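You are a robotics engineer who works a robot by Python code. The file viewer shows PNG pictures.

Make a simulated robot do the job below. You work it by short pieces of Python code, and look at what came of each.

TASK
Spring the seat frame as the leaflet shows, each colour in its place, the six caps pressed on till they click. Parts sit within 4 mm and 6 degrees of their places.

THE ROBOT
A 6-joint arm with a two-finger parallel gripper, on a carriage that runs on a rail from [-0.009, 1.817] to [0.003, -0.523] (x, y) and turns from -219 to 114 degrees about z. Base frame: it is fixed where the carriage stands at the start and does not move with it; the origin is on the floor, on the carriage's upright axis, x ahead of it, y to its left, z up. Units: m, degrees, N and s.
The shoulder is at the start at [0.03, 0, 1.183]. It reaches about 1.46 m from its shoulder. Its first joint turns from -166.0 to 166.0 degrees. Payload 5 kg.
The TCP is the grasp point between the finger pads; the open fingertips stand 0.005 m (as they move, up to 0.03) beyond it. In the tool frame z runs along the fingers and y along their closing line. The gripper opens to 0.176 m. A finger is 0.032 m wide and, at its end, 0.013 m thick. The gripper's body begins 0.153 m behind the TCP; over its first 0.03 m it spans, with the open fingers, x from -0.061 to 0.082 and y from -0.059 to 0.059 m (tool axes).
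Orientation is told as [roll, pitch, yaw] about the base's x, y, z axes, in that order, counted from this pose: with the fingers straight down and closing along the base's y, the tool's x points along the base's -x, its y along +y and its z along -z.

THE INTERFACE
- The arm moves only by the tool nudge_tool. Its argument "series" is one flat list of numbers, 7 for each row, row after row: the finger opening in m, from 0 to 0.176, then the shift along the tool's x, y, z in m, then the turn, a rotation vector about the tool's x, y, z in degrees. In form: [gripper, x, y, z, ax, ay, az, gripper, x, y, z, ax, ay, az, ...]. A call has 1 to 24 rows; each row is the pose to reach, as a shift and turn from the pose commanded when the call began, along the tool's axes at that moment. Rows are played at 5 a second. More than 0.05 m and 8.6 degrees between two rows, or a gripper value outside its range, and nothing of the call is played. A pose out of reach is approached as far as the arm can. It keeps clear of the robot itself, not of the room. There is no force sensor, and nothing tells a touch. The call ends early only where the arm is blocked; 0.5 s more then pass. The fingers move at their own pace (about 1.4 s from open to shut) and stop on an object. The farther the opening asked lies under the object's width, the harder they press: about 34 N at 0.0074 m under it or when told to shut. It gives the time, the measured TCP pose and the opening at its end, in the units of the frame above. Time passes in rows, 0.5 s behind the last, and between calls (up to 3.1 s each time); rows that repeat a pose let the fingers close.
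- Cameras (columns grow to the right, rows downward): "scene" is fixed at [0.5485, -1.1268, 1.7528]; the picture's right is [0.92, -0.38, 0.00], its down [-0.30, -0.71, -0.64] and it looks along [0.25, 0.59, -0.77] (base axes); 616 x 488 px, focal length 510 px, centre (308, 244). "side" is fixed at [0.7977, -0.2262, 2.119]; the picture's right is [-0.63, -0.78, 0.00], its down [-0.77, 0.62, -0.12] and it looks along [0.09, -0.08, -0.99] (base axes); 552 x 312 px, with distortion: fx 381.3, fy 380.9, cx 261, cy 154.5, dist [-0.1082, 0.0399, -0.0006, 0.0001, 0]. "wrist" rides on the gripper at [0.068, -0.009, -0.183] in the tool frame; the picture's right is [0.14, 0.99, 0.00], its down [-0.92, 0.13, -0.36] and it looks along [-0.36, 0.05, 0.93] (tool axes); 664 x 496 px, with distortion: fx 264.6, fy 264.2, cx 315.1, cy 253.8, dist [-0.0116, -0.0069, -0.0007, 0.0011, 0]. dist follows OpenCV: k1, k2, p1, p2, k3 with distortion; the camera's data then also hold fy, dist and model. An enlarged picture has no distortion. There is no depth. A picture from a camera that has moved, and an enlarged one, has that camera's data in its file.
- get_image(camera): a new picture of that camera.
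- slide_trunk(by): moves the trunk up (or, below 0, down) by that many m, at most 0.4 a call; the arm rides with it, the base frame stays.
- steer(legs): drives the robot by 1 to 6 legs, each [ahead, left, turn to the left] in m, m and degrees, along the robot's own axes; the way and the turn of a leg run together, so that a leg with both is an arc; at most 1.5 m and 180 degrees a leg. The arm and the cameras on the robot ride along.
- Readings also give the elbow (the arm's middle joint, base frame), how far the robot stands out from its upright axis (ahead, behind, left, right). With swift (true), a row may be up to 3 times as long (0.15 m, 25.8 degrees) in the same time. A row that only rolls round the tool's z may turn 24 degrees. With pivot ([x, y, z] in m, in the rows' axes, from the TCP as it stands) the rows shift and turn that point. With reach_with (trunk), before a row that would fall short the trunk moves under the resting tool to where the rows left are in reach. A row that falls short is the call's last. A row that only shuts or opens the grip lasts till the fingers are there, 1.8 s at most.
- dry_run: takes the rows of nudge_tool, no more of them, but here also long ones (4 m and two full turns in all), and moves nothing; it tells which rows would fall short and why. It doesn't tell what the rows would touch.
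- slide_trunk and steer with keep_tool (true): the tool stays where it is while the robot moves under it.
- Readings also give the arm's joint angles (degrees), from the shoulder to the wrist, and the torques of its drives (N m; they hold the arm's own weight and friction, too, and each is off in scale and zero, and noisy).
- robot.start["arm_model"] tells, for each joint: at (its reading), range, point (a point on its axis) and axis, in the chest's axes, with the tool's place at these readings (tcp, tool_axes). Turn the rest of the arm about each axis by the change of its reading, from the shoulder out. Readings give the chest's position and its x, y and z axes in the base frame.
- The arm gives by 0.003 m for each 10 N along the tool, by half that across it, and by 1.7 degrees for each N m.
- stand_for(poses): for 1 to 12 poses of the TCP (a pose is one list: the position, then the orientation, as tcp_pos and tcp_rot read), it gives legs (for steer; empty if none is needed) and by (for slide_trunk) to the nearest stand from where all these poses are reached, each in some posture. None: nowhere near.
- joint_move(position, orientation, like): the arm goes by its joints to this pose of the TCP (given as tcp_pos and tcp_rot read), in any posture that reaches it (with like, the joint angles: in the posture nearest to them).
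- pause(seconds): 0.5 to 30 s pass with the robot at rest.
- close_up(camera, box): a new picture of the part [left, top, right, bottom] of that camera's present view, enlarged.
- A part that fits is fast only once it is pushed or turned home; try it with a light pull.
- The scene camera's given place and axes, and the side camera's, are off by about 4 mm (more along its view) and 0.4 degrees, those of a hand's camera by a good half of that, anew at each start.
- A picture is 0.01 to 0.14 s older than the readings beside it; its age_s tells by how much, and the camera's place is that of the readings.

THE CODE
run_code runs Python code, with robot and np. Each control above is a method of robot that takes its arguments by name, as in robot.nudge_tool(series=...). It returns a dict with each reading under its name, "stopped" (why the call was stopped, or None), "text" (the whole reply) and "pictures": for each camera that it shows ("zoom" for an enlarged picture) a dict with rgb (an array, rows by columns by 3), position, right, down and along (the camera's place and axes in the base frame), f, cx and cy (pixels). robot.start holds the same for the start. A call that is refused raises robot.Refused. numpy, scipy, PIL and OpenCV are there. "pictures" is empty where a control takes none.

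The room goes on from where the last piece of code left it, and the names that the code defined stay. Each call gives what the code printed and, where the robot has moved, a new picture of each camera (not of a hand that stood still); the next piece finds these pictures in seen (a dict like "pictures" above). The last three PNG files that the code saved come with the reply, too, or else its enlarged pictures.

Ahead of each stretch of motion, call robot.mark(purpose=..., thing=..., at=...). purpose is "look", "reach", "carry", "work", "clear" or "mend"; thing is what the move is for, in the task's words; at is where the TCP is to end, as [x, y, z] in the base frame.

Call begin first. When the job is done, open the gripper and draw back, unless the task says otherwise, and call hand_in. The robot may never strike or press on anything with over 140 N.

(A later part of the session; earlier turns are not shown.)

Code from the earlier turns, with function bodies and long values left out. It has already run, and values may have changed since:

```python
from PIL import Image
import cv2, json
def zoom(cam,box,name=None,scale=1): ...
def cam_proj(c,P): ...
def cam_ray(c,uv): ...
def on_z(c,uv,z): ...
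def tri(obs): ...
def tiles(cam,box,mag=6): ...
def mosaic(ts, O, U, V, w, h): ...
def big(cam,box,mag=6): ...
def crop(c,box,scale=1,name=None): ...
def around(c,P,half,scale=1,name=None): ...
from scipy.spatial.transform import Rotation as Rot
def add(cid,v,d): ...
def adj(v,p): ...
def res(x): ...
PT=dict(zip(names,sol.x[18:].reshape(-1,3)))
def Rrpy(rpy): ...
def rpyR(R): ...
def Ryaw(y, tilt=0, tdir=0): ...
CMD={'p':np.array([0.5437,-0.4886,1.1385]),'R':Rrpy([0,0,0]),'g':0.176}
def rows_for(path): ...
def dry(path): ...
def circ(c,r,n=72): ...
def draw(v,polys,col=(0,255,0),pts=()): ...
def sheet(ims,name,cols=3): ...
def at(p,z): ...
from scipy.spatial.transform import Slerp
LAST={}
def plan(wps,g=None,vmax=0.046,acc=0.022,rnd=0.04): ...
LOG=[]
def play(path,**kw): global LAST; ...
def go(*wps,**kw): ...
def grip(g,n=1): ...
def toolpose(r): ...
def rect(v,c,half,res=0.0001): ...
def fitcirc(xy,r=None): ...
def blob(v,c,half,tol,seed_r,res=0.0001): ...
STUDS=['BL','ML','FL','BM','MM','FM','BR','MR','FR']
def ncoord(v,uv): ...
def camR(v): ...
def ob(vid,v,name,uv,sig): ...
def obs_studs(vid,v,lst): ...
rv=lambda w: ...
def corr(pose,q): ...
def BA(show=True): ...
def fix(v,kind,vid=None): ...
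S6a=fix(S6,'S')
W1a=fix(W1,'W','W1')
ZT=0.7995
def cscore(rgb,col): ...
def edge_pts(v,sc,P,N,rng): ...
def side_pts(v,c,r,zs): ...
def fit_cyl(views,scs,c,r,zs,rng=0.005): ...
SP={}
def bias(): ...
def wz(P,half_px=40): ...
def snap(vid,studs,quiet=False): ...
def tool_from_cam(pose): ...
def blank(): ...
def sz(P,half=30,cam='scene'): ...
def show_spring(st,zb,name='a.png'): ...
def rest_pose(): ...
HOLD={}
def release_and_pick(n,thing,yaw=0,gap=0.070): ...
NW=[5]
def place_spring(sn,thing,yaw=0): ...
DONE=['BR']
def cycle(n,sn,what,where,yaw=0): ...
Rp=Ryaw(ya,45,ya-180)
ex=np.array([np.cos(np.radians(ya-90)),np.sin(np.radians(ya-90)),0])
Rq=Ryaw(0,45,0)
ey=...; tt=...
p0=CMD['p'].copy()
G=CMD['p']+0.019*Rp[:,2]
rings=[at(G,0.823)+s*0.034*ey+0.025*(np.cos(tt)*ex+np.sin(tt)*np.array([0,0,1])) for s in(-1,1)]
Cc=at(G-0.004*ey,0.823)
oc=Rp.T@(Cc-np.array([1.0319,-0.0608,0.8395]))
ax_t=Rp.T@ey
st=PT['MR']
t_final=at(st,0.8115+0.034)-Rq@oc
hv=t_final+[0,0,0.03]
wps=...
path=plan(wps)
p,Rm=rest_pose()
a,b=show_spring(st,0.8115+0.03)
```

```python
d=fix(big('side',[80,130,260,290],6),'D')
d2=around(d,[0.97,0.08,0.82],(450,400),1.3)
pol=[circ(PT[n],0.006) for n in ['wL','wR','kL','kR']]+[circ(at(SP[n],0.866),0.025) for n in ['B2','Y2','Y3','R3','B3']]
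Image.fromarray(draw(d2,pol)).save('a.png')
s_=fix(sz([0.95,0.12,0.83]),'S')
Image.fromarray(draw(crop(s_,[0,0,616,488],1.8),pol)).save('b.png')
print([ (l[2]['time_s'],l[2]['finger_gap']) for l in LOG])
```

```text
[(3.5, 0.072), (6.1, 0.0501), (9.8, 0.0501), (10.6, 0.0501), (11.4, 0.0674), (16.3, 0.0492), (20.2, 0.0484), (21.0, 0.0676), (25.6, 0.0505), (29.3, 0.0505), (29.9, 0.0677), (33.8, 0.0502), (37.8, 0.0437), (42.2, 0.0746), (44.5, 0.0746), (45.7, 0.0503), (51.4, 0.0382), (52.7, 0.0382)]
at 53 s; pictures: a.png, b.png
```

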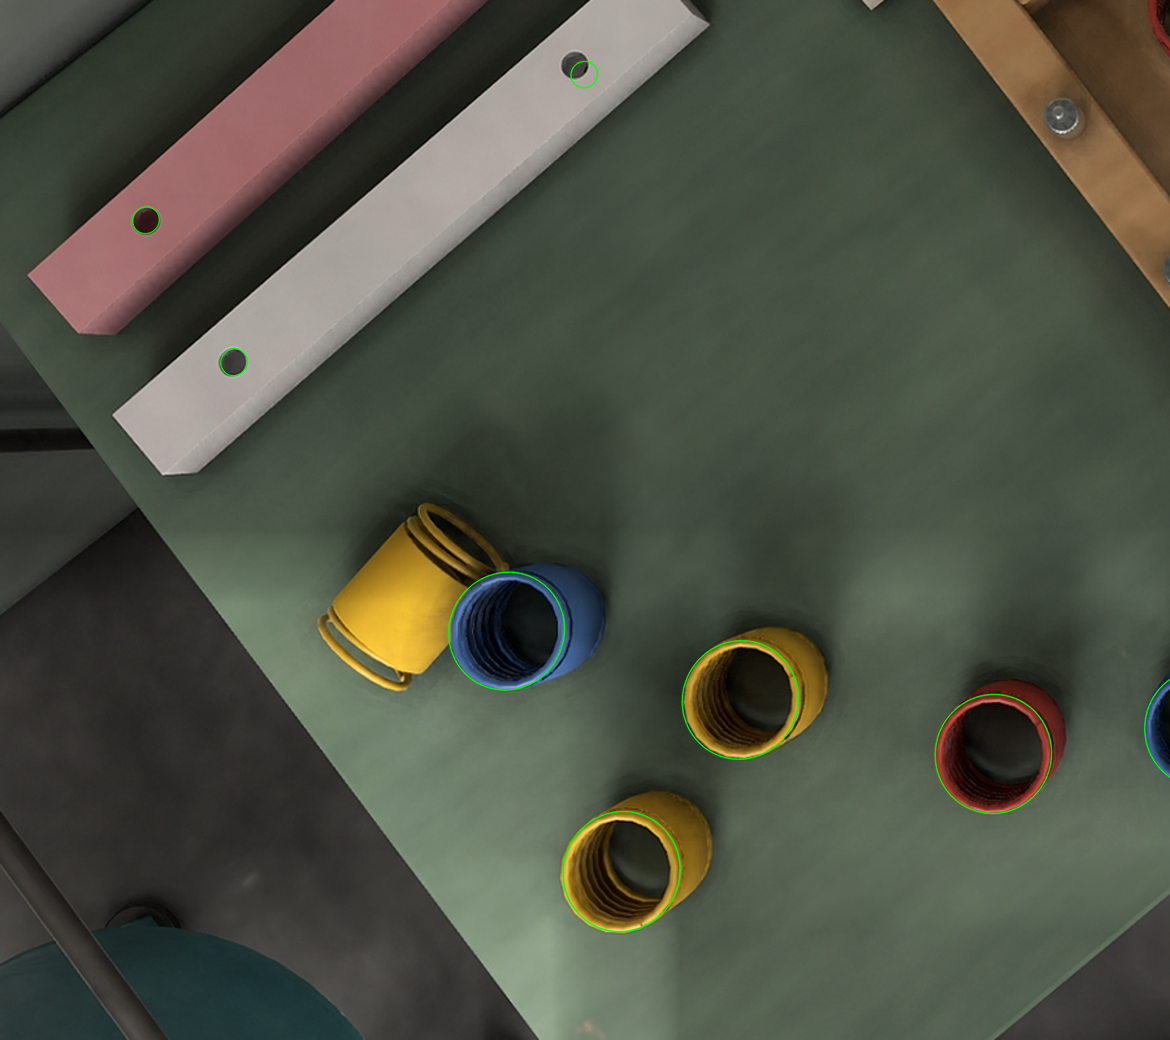

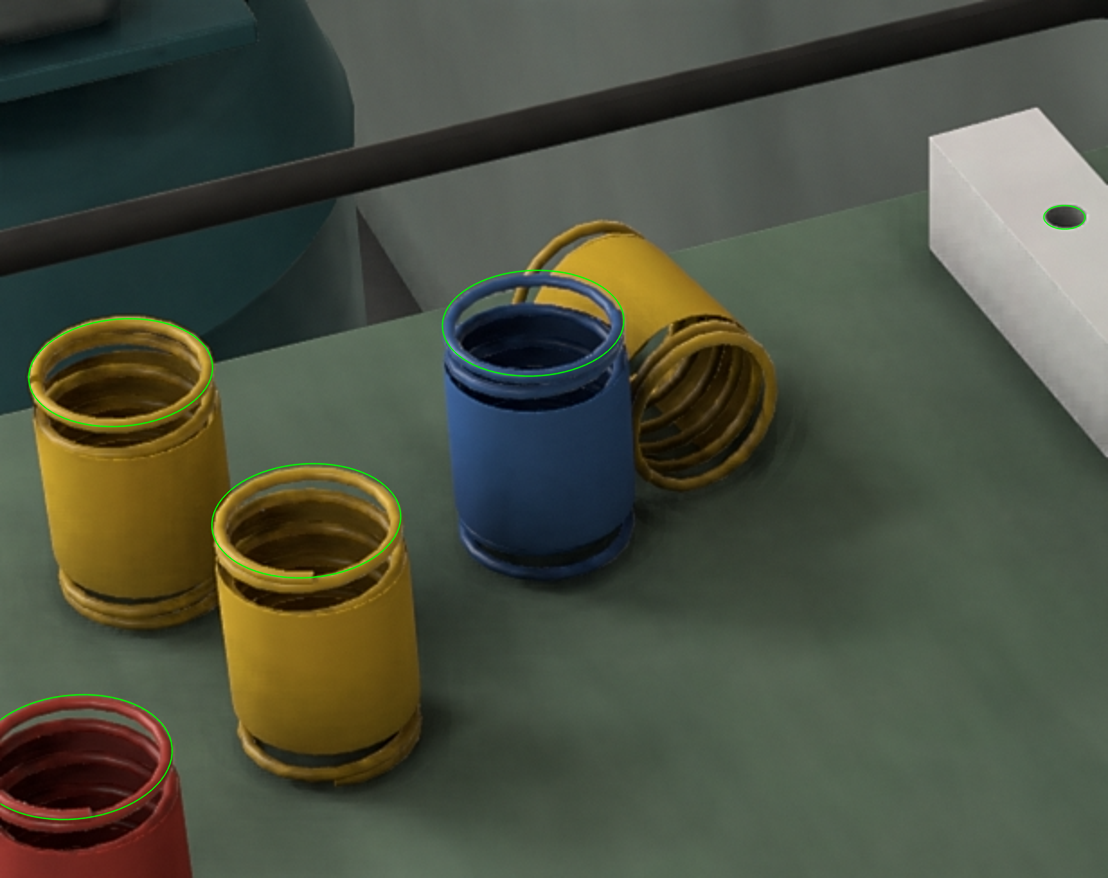

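```python
GL=0.048
def pick_spring(n,thing,yaw=0,gap=0.070,zt=0.96):
    c=SP[n];R=Ryaw(yaw)
    robot.mark(purpose='reach',thing=thing,at=list(at(c,0.865)))
    path=plan([dict(p=at(CMD['p'],zt)),dict(p=at(c,zt),R=R,g=gap),dict(p=at(c,0.89),r=0),dict(p=at(c,0.865),v=0.014)])
    path+=[(path[-1][0],path[-1][1],GL)]
    play(path)
    p,Rm=rest_pose();pm=(p+np.array(LAST['tcp_pos'])+CMD['p'])/3
    HOLD.update(n=n,off=CMD['R'].T@(at(c,ZT)-pm));HOLD['off'][2]=0.0655;print('rest',p,'spring foot in tool',HOLD['off'])
pick_spring('Y2','yellow spring for the middle row',-25)
def inhand(): return robot.close_up(camera='wrist',box=[245,185,385,290])['pictures']['zoom']['rgb']
h0=inhand();sheet([h0,sz(at(SP['Y2'],0.85))['rgb']],'a.png',2)
```

```text
n=20 t=58.4 tcp=[0.8607, 0.0634, 0.8656] err_mm=[-0.5  0.4  0.6] rot_err=[-0.05  0.13 -0.2 ] gap=0.0498 tq=[7.51, -68.3, 3.56, -13.84, -0.08, 0.16, 0.27]
rest [0.8608 0.0644 0.8657] spring foot in tool [-0.0005 -0.0004  0.0655]
at 58 s; pictures: scene, wrist, side, a.png
```

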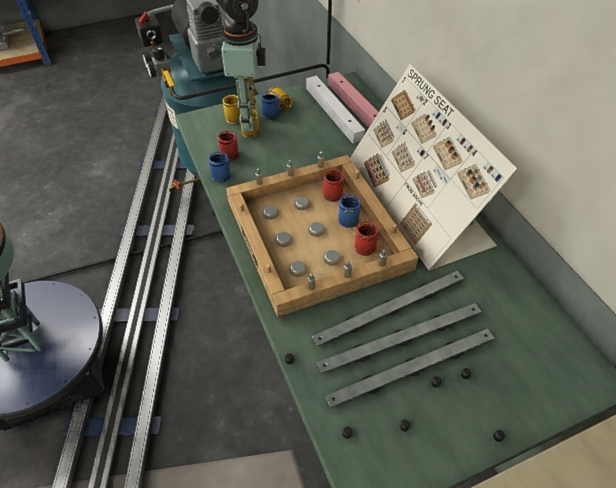

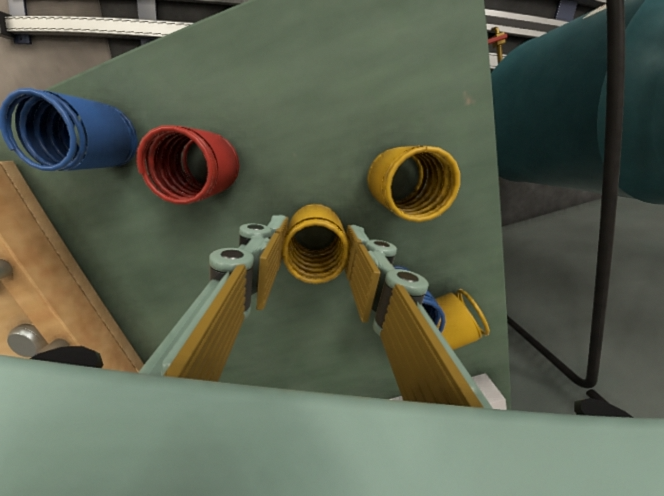

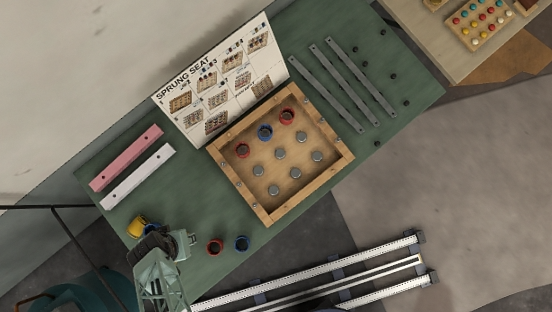

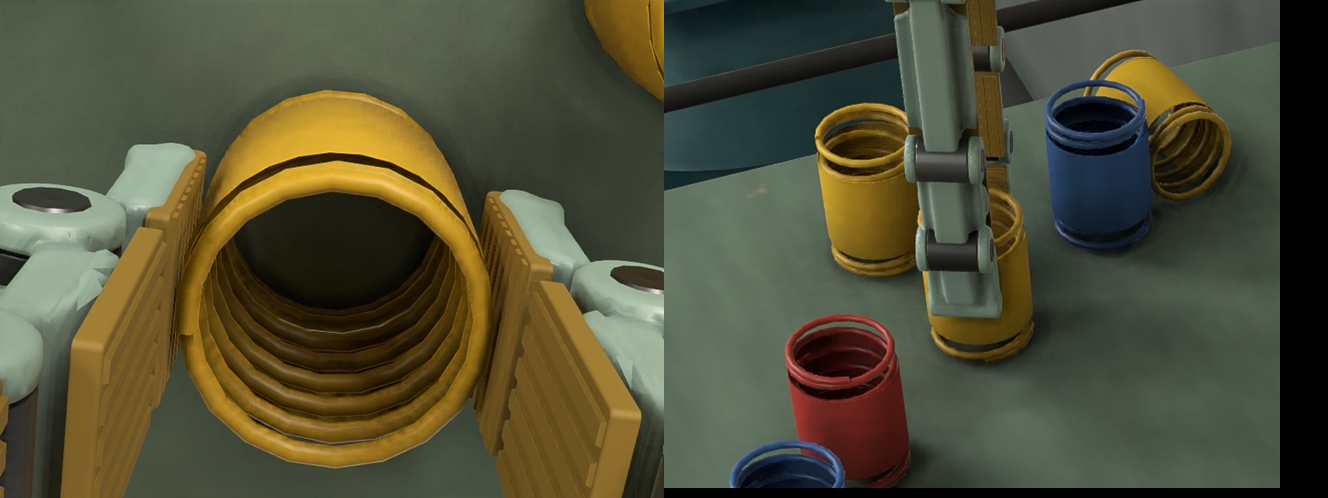

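```python
robot.mark(purpose='carry',thing='yellow spring to the middle right stud',at=list(at(PT['MR'],0.877)))
go(dict(p=at(CMD['p'],0.895),v=0.02))
h1=inhand();sheet([h0,h1],'a.png',2)
```

```text
n=3 t=59.4 tcp=[0.8594, 0.0635, 0.8967] err_mm=[-1.8  0.5  1.7] rot_err=[-0.09  0.04 -0.2 ] gap=0.0498 tq=[7.97, -66.51, 3.46, -14.04, -0.13, 0.09, 0.27]
at 59 s; pictures: scene, wrist, side, a.png
```

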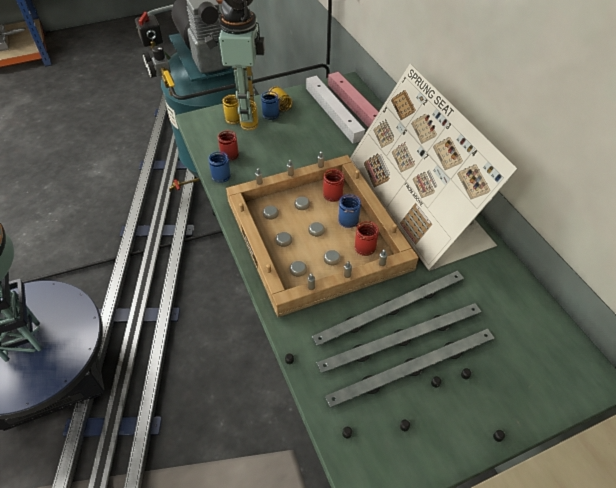

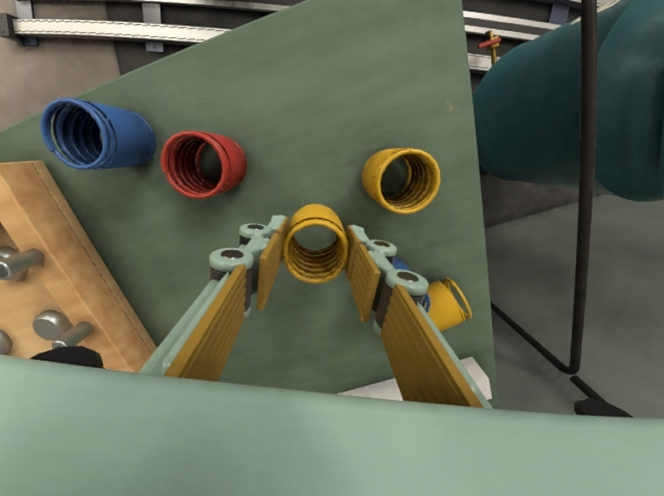

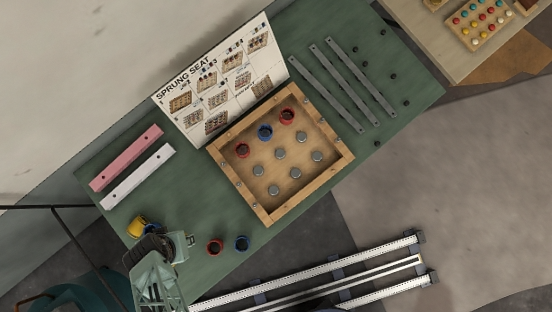

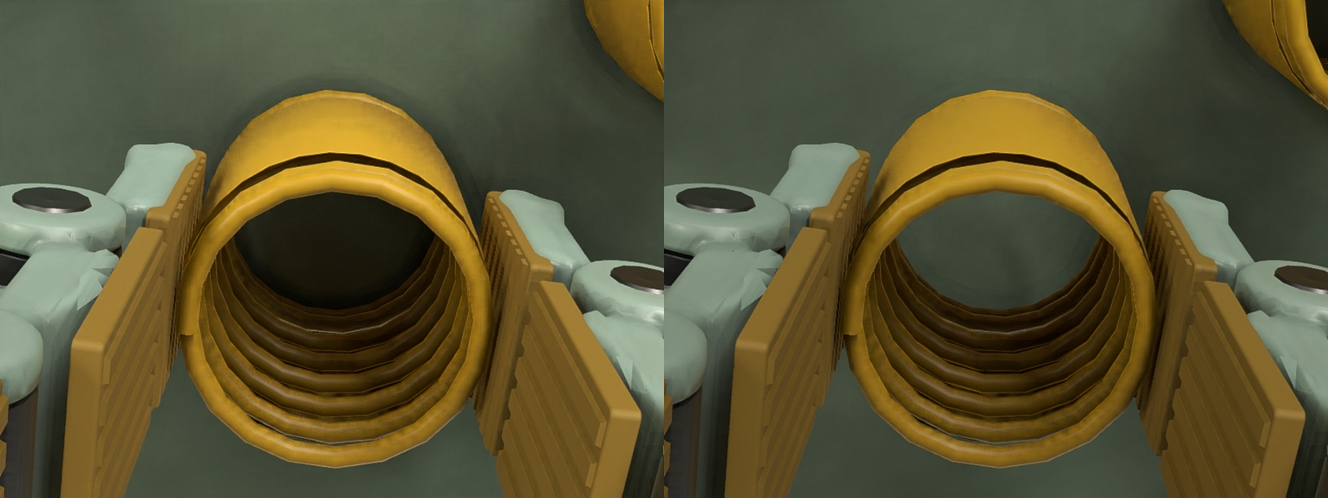

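```python
def place_spring(sn,thing,yaw=0,mark=True):
    st=PT[sn];R=Ryaw(yaw);o=HOLD['off'].copy();o[1]=0
    t=at(st,ZT+0.012)-R@o
    if mark: robot.mark(purpose='carry',thing=thing,at=list(t))
    go(at(CMD['p'],0.985),dict(p=at(t,0.985),R=R),dict(p=at(t,0.912),r=0),dict(p=t,v=0.012),acc=0.016)
    p,Rm=rest_pose();print('rest',p,'want',t)
    vid=f'W{NW[0]}';NW[0]+=1
    snap(vid,[n for n in STUDS if n not in DONE and n!=sn],True);DONE.append(sn)
    return show_spring(st,0.812)
a,b=place_spring('MR','yellow spring to the middle right stud',mark=False)
```

```text
n=21 t=63.9 tcp=[0.883, -0.4687, 0.8782] err_mm=[0.4 1.2 1.2] rot_err=[0.  0.  0.2] gap=0.0498 tq=[7.31, -76.38, 3.84, -17.77, -0.19, 0.26, 0.39]
rest [ 0.8838 -0.4689  0.8784] want [ 0.8826 -0.4699  0.877 ]
studs 3
at 64 s; pictures: scene, wrist, side, a.png
```

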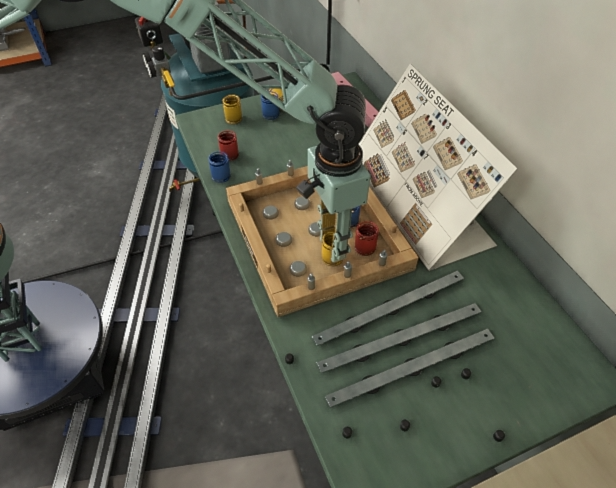

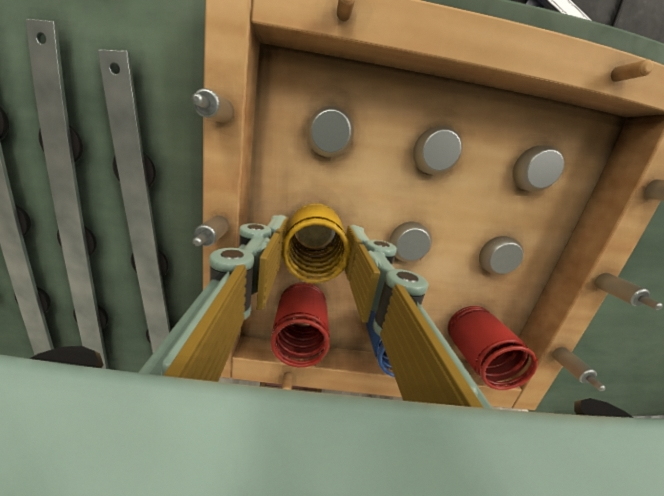

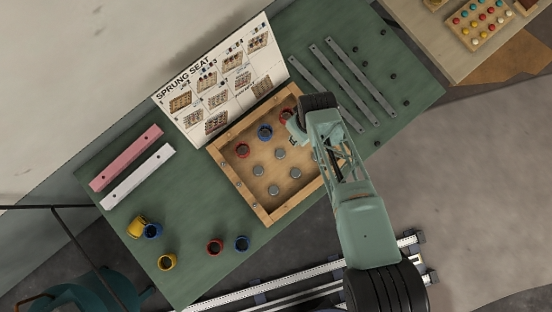

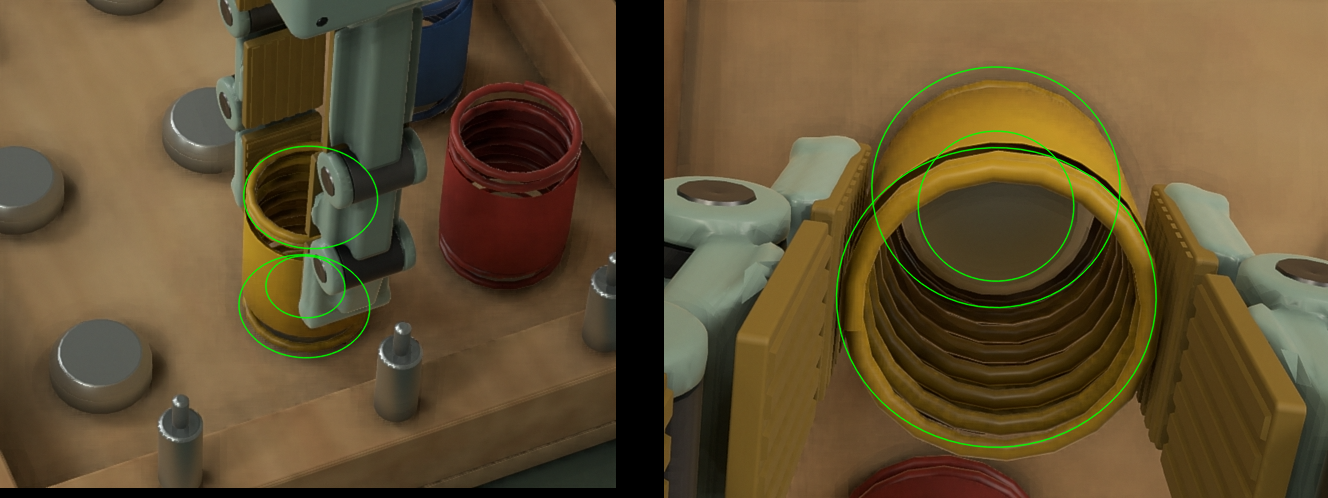

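```python
def let_go():
    robot.mark(purpose='clear',thing='placed spring',at=list(at(CMD['p'],0.95)));grip(0.066)
def cycle(n,sn,what,where,yaw=0):
    let_go();pick_spring(n,f'{what} spring',yaw)
    assert 0.0486<LAST['finger_gap']<0.052
    HOLD['off'][0]-=0.0008
    return place_spring(sn,f'{what} spring to the {where} stud')
a,b=cycle('R3','MM','red','centre',12)
```

```text
n=1 t=64.6 tcp=[0.8834, -0.4698, 0.8774] err_mm=[0.8 0.1 0.4] rot_err=[ 0.  -0.1  0.2] gap=0.0667 tq=[7.85, -77.92, 3.68, -16.95, -0.31, 0.12, 0.27]
n=19 t=69.3 tcp=[0.7728, -0.0076, 0.868] err_mm=[-2.3  0.4  3. ] rot_err=[-0.1  -0.02  0.2 ] gap=0.0485 tq=[7.72, -61.88, 3.29, -11.17, -0.22, 0.2, 0.28]
rest [ 0.7738 -0.0095  0.8683] spring foot in tool [-0.0012  0.0001  0.0655]
Traceback (most recent call last):
  File "code34", line 9, in <module>
    a,b=cycle('R3','MM','red','centre',12)
        ~~~~~^^^^^^^^^^^^^^^^^^^^^^^^^^^^^
  File "code34", line 6, in cycle
    assert 0.0486<LAST['finger_gap']<0.052
           ^^^^^^^^^^^^^^^^^^^^^^^^^^^^^^^
AssertionError
at 69 s; pictures: scene, wrist, side
```

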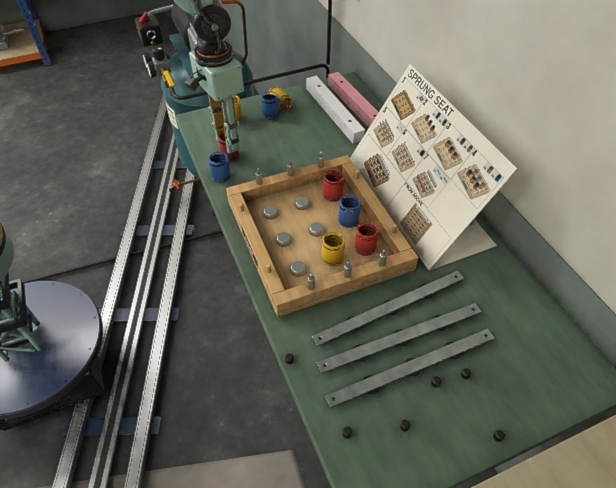

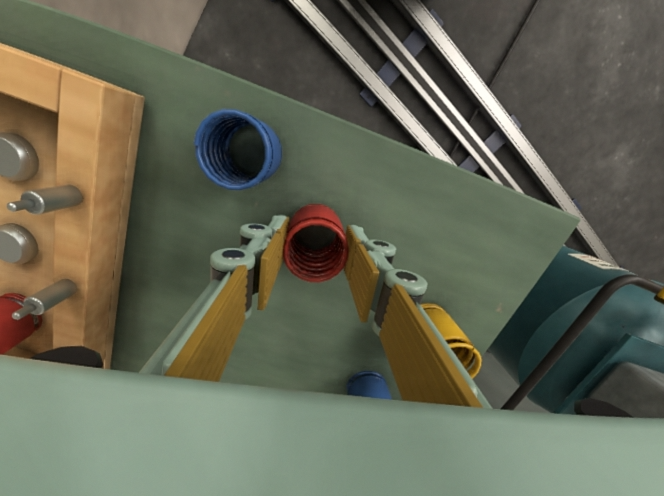

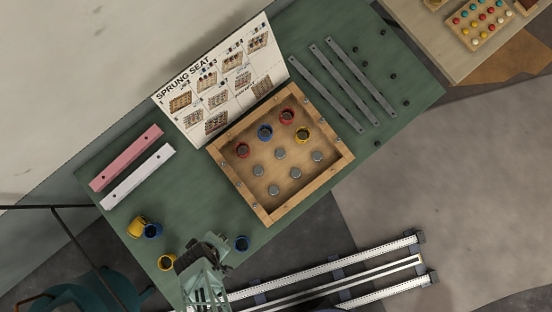

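```python
h2=inhand()
def shift(a,b,box):
    l,t,r,bt=box;A=cv2.cvtColor(np.ascontiguousarray(a),cv2.COLOR_RGB2GRAY).astype(np.float32);Bq=cv2.cvtColor(np.ascontiguousarray(b),cv2.COLOR_RGB2GRAY).astype(np.float32)
    m=cv2.matchTemplate(Bq[t-15:bt+15,max(l-15,0):r+15],A[t:bt,l:r],cv2.TM_CCOEFF_NORMED);j,i=np.unravel_index(m.argmax(),m.shape)
    f=lambda a,b,c:0.5*(a-c)/(a-2*b+c)
    return i-15+f(*m[j,i-1:i+2]),j-15+f(*m[j-1:j+2,i]),m.max()
print(shift(h1,h2,(20,185,160,300)),shift(h1,h2,(520,255,645,370)))
sheet([h1,h2],'a.png',2)
```

```text
(np.float64(4.762962907552719), np.float64(0.7324942648410797), np.float32(0.89254373)) (np.float64(-3.9555124565958977), np.float64(-0.7323864698410034), np.float32(0.95314664))
at 69 s; pictures: a.png
```

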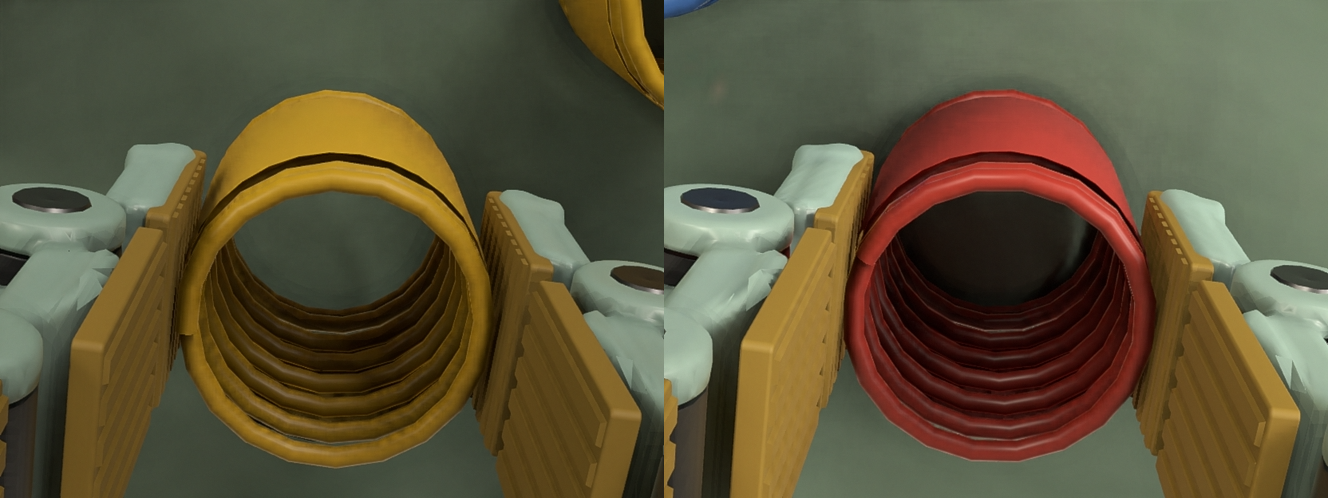

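```python
grip(0.0449)
HOLD['off'][0]-=0.0008;HOLD['off'][2]=0.068
a,b=place_spring('MM','red spring to the centre stud')
GL=0.0473
```

```text
n=1 t=70.0 tcp=[0.7728, -0.0076, 0.868] err_mm=[-2.3  0.4  3. ] rot_err=[-0.1  -0.02  0.2 ] gap=0.0485 tq=[7.81, -62.32, 3.58, -11.11, -0.3, 0.12, 0.32]
n=18 t=74.0 tcp=[0.8817, -0.3728, 0.8811] err_mm=[-0.6  2.   1.6] rot_err=[-0.1  0.1  0. ] gap=0.048 tq=[7.97, -73.92, 3.77, -16.55, -0.18, 0.14, 0.31]
rest [ 0.883  -0.3742  0.8821] want [ 0.8823 -0.3748  0.8795]
studs 3
at 74 s; pictures: scene, wrist, side, a.png
```

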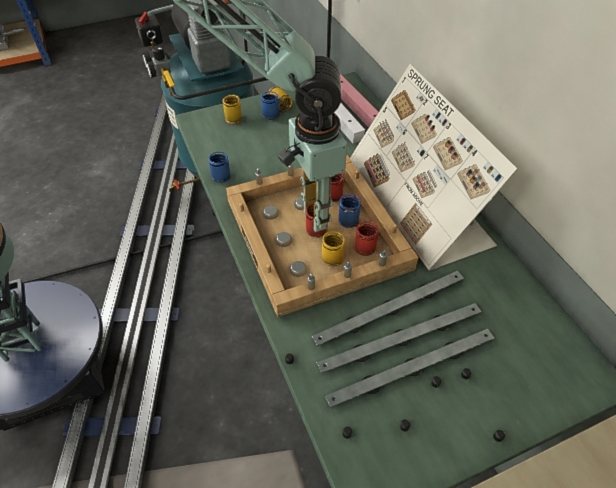

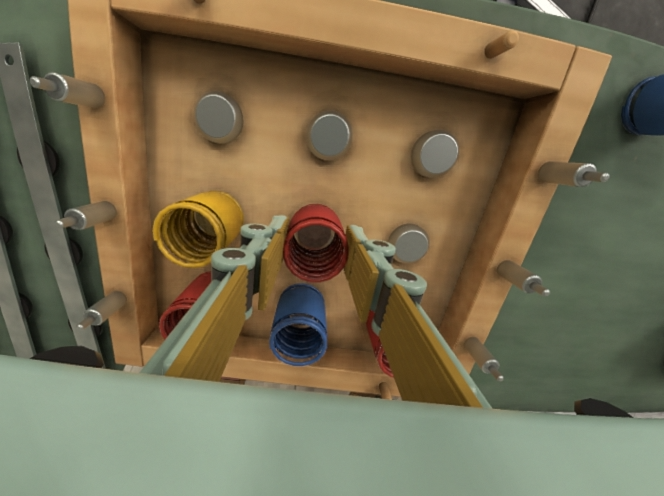

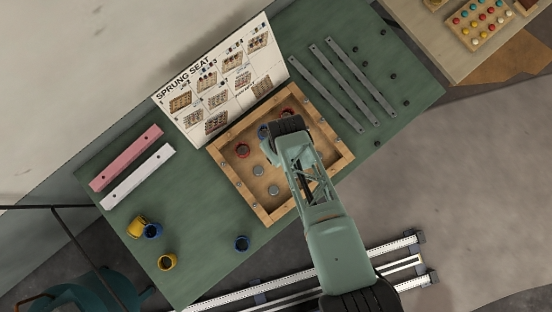

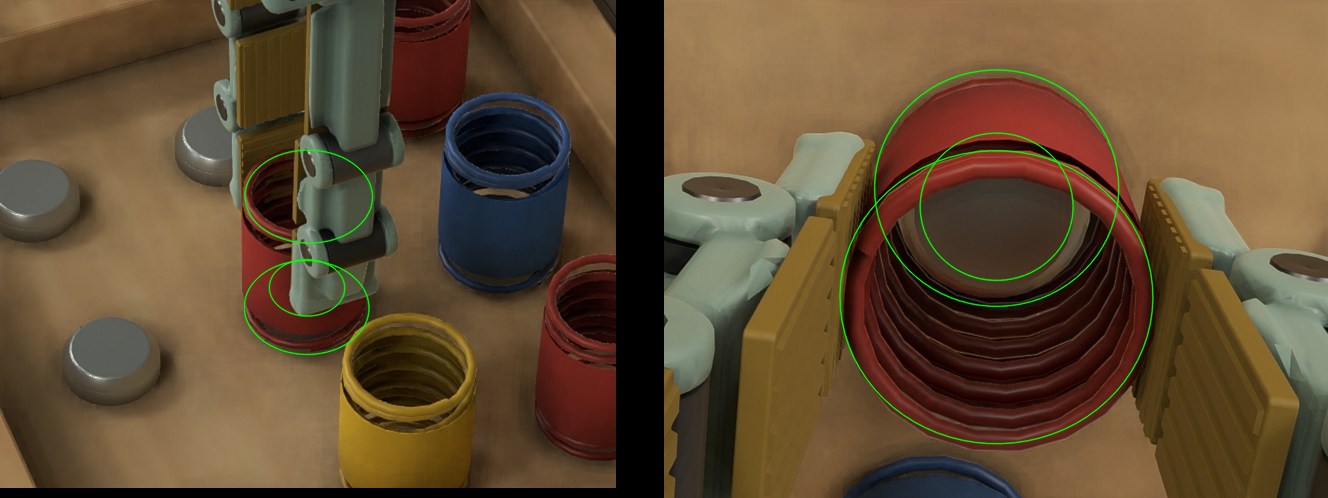

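```python
def cycle(n,sn,what,where,yaw=0):
    let_go();pick_spring(n,f'{what} spring',yaw)
    assert 0.048<LAST['finger_gap']<0.052
    HOLD['off'][0]-=0.0008;HOLD['off'][2]=LAST['tcp_pos'][2]-ZT
    return place_spring(sn,f'{what} spring to the {where} stud')
a,b=cycle('Y3','ML','yellow','middle left',0)
```

```text
n=1 t=74.5 tcp=[0.8813, -0.3726, 0.8802] err_mm=[-1.   2.2  0.7] rot_err=[-0.1  0.1  0. ] gap=0.0656 tq=[7.55, -73.93, 3.56, -16.2, -0.31, 0.14, 0.3]
n=20 t=79.9 tcp=[0.8348, 0.1468, 0.8644] err_mm=[-0.8  0.7 -0.6] rot_err=[-0.2  0.1  0. ] gap=0.0505 tq=[7.42, -67.58, 3.86, -13.26, -0.38, 0.17, 0.34]
rest [0.8354 0.147  0.8646] spring foot in tool [-0.0004 -0.0005  0.0655]
n=19 t=84.1 tcp=[0.8849, -0.2801, 0.8777] err_mm=[ 0.4 -0.2  1.3] rot_err=[-0.   0.1  0.1] gap=0.0505 tq=[8.92, -69.86, 3.58, -15.31, -0.43, -0.13, 0.28]
rest [ 0.8853 -0.2803  0.8786] want [ 0.8845 -0.2799  0.8764]
studs 3
at 84 s; pictures: scene, wrist, side, a.png
```

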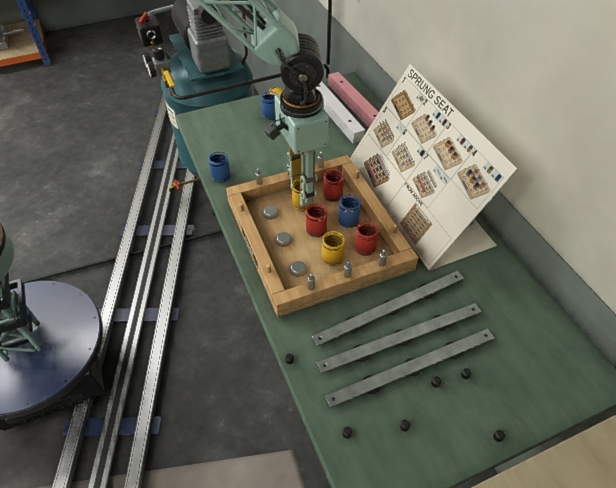

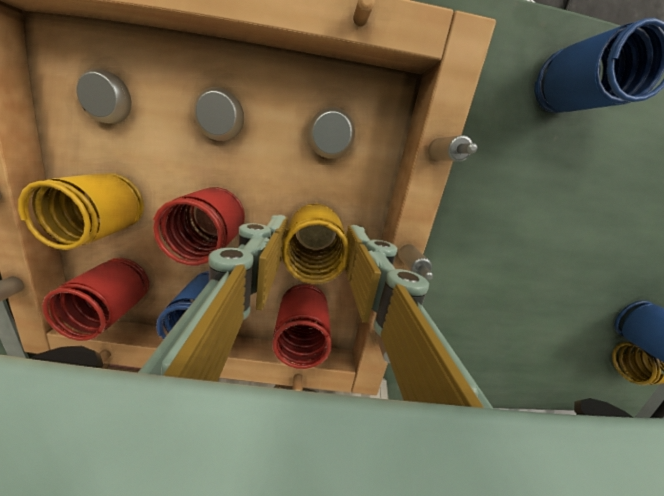

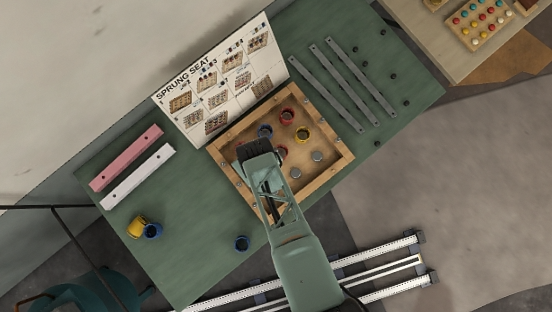

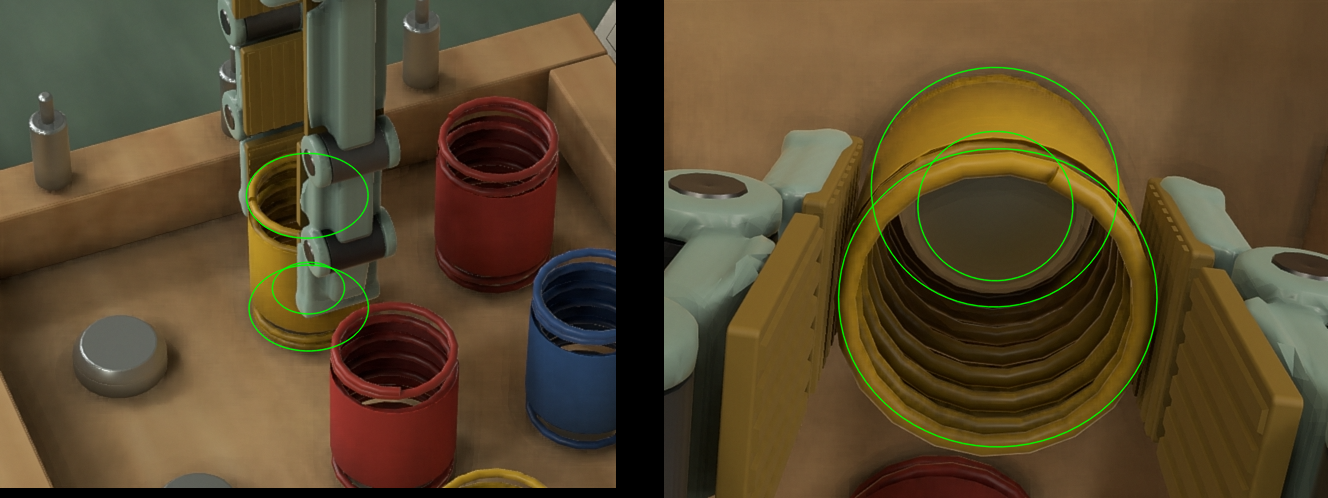

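```python
def lying(d,c):
    im,P=rect(d,[c[0],c[1],ZT+0.024],0.06,0.00015)
    m=cv2.morphologyEx((cscore(im,'Y')>0).astype(np.uint8),cv2.MORPH_OPEN,np.ones((3,3),np.uint8))
    ys,xs=np.where(m);xy=P[ys,xs,:2]
    return cv2.minAreaRect((xy*1000).astype(np.float32)),im
r_,im=lying(d,[0.99,0.155]);print(r_)
a,b=cycle('B2','FL','blue','front left',15)
```

```text
((990.8673095703125, 160.14010620117188), (53.07488250732422, 80.42621612548828), 11.962052345275879)
n=1 t=84.8 tcp=[0.8844, -0.2805, 0.8759] err_mm=[-0.1 -0.6 -0.5] rot_err=[-0.   0.1  0.1] gap=0.0657 tq=[7.53, -72.66, 3.51, -15.33, -0.34, 0.06, 0.3]
n=17 t=89.1 tcp=[0.9456, 0.1255, 0.8644] err_mm=[-1.8  1.4 -0.6] rot_err=[ 0.07  0.12 -0.1 ] gap=0.0503 tq=[7.53, -74.29, 3.89, -15.78, -0.18, 0.11, 0.25]
rest [0.9446 0.1254 0.8647] spring foot in tool [-0.0013 -0.0012  0.0655]
n=19 t=93.2 tcp=[0.7979, -0.2787, 0.8785] err_mm=[-0.7 -0.1  2.1] rot_err=[-0.2 -0.   0.1] gap=0.0503 tq=[7.97, -64.12, 3.92, -13.06, -0.31, -0.04, 0.36]
rest [ 0.7977 -0.2781  0.8792] want [ 0.7986 -0.2786  0.8764]
studs 2
at 93 s; pictures: scene, wrist, side, a.png
```

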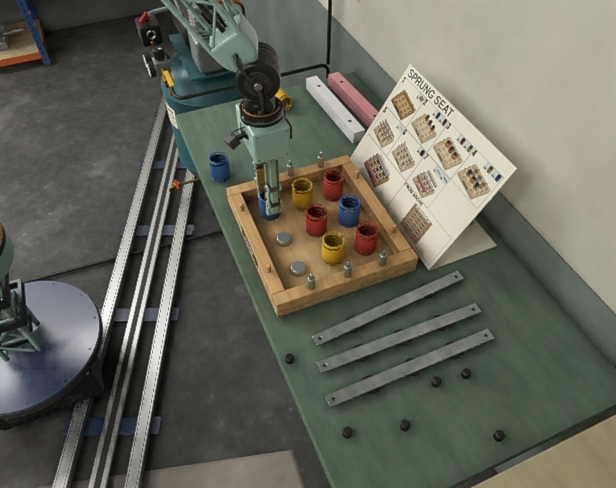

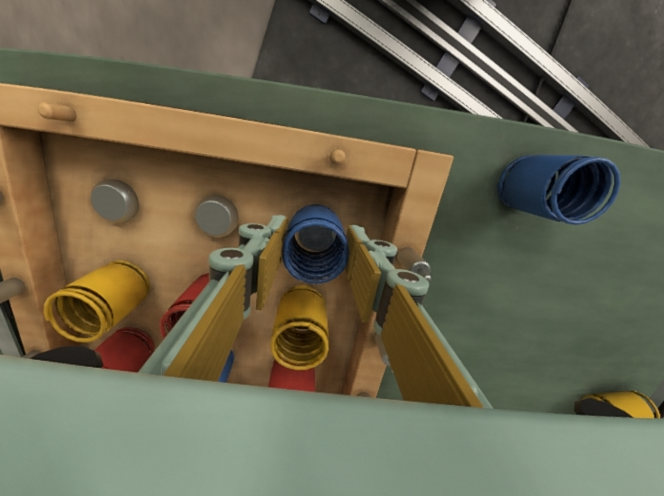

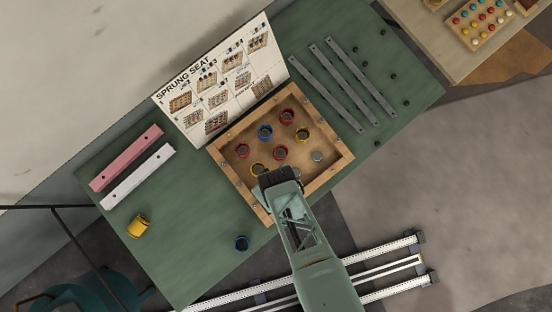

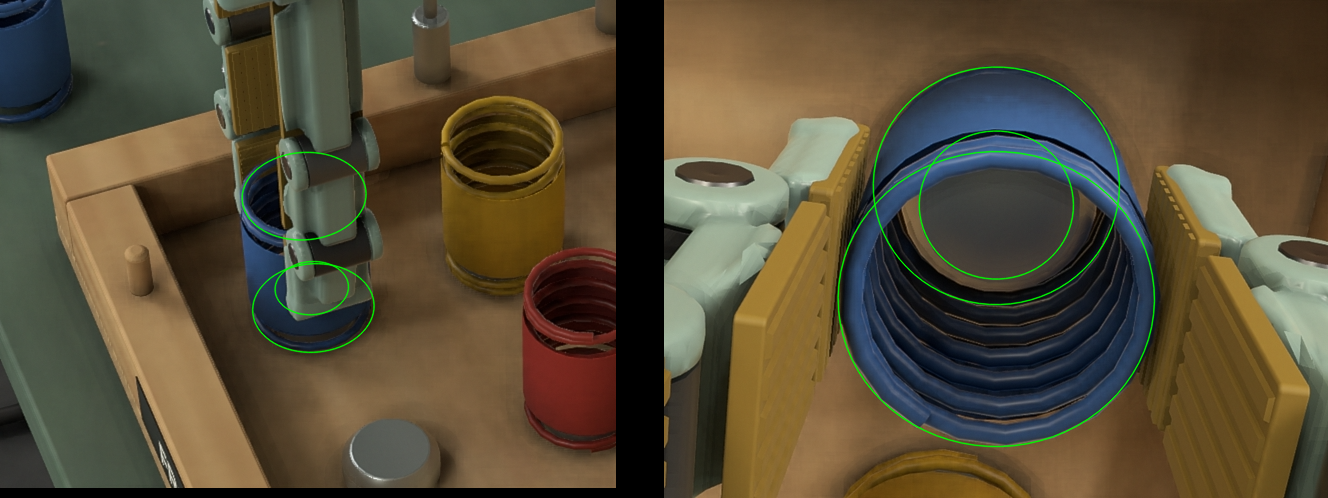

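```python
import os,glob
d=fix(sz([0.99,0.16,0.82],cam='side'),'D')
r_,im=lying(d,[0.99,0.16]);print(r_)
def enh(rgb,s=2):
    g=np.array(Image.fromarray(rgb).resize((int(rgb.shape[1]*s),int(rgb.shape[0]*s)),Image.BICUBIC)).astype(np.float32)
    lo=cv2.GaussianBlur(g,(0,0),12)
    return ((g-lo)*2.5+lo*0.8+20).clip(0,255).astype(np.uint8)
s1=around(fix(sz([0.99,0.16,0.82]),'S'),[0.99,0.16,0.823],90)
y1=around(W1a,at(SP['Y1'],0.845),100);y1s=around(S6a,at(SP['Y1'],0.835),110)
y2=around(W1a,at(SP['Y2'],0.845),130)
sheet([enh(im,0.75),enh(s1['rgb'],3.3),enh(y1['rgb'],3),enh(y1s['rgb'],2.7),enh(h1[70:480,130:540],1.45),enh(y2['rgb'],2.3)],'a.png',3)
print(len(glob.glob('*.png')))
```

```text
((991.271728515625, 160.1976318359375), (53.726261138916016, 80.87716674804688), 11.496498107910156)
3
at 93 s; pictures: a.png
```

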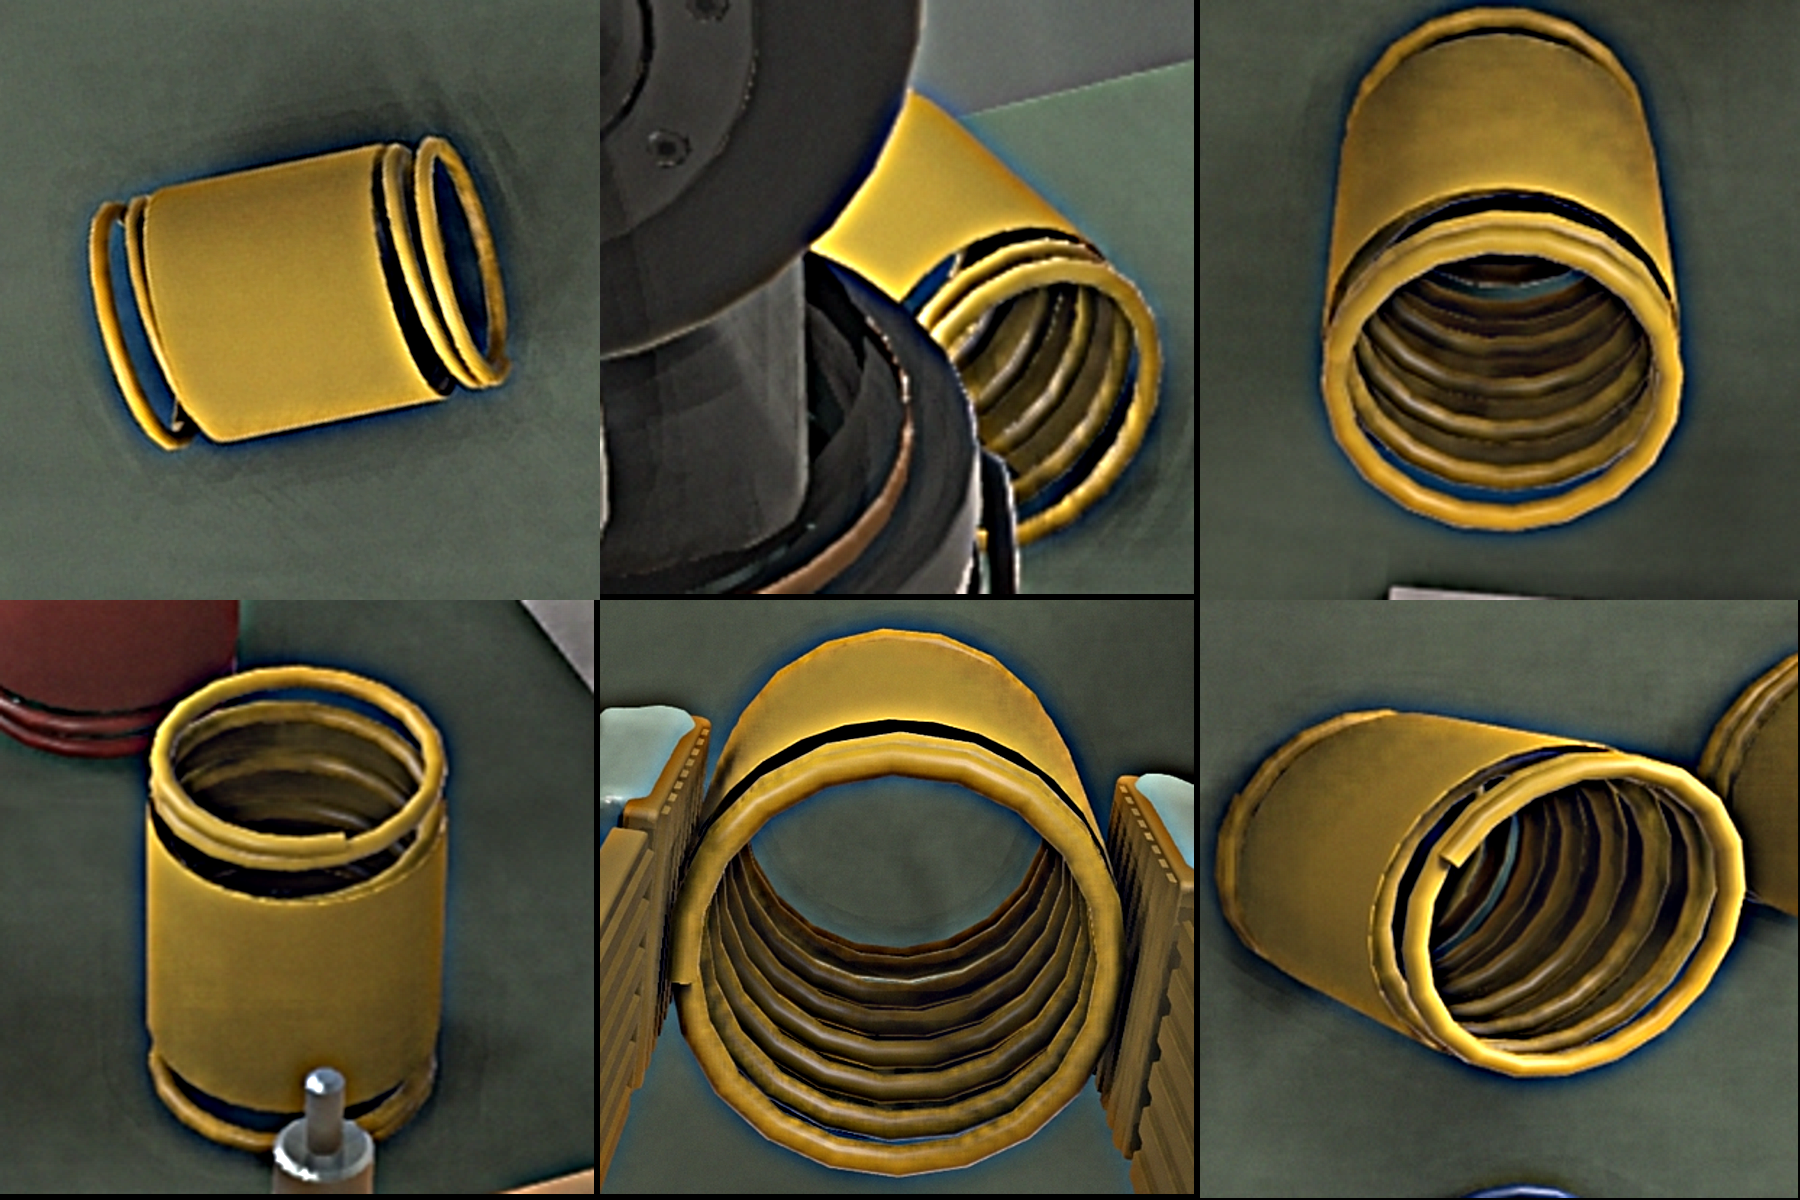

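```python
LY=np.array([0.9915,0.1595,0.8228]);ya=11.7
ex=np.array([np.cos(np.radians(ya)),np.sin(np.radians(ya)),0]);ey=np.array([-ex[1],ex[0],0])
Rp=Ryaw(ya-90,45,ya+90)
T0=LY-0.0135*Rp[:,2];print(T0,Rp[:,2],Rp[:,0])
wps=[dict(p=at(CMD['p'],0.96),g=0.066),dict(p=at(T0,0.96),R=Rp,g=0.074),dict(p=at(T0,0.865),r=0),dict(p=T0,v=0.014)]
path=plan(wps)
Tf=at(PT['FM'],0.8115+0.034)-0.0135*Rq[:,2]
mid=np.array([0.92,0.02,0.90])
sl=Slerp([0,1],Rot.from_matrix([Rp,Rq]))
t=dry(path[::3]+[path[-1]]+[(T0*(1-k)+mid*k+[0,0,0.03],sl(k).as_matrix(),0.05) for k in(0.25,0.5,0.75,1)]+[(at(Tf,0.97),Rq,0.05),(Tf,Rq,0.05)]);print(t,len(path))
if 'every row is in reach' in t:
    let_go()
    robot.mark(purpose='mend',thing='fallen yellow spring',at=list(T0))
    play(path+[(T0,Rp,GL)]);print(LAST['joint angles'])
    p,Rm=rest_pose();print(p)
    a=fix(sz(LY+[0,0,0.02]),'S');b=fix(wz(LY,80),'W')
    rings=[LY+s*0.034*ey+0.025*(np.cos(tt)*ex+np.sin(tt)*np.array([0,0,1])) for s in(-1,1)]
    sheet([draw(v,rings) for v in(a,b)],'a.png',2);h0=inhand()
```

```text
[0.9934 0.1502 0.8323] [-0.1434  0.6924 -0.7071] [-0.1434  0.6924  0.7071]
would fall short: row 12, 13 (row 12: the arm can't take that pose from this posture; short by 0.04 m and 29.0 degrees; another posture of the arm reaches the last pose; with reach_with the robot looks for a place from which the rows are in reach) 19
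at 93 s; pictures: scene, wrist, side
```

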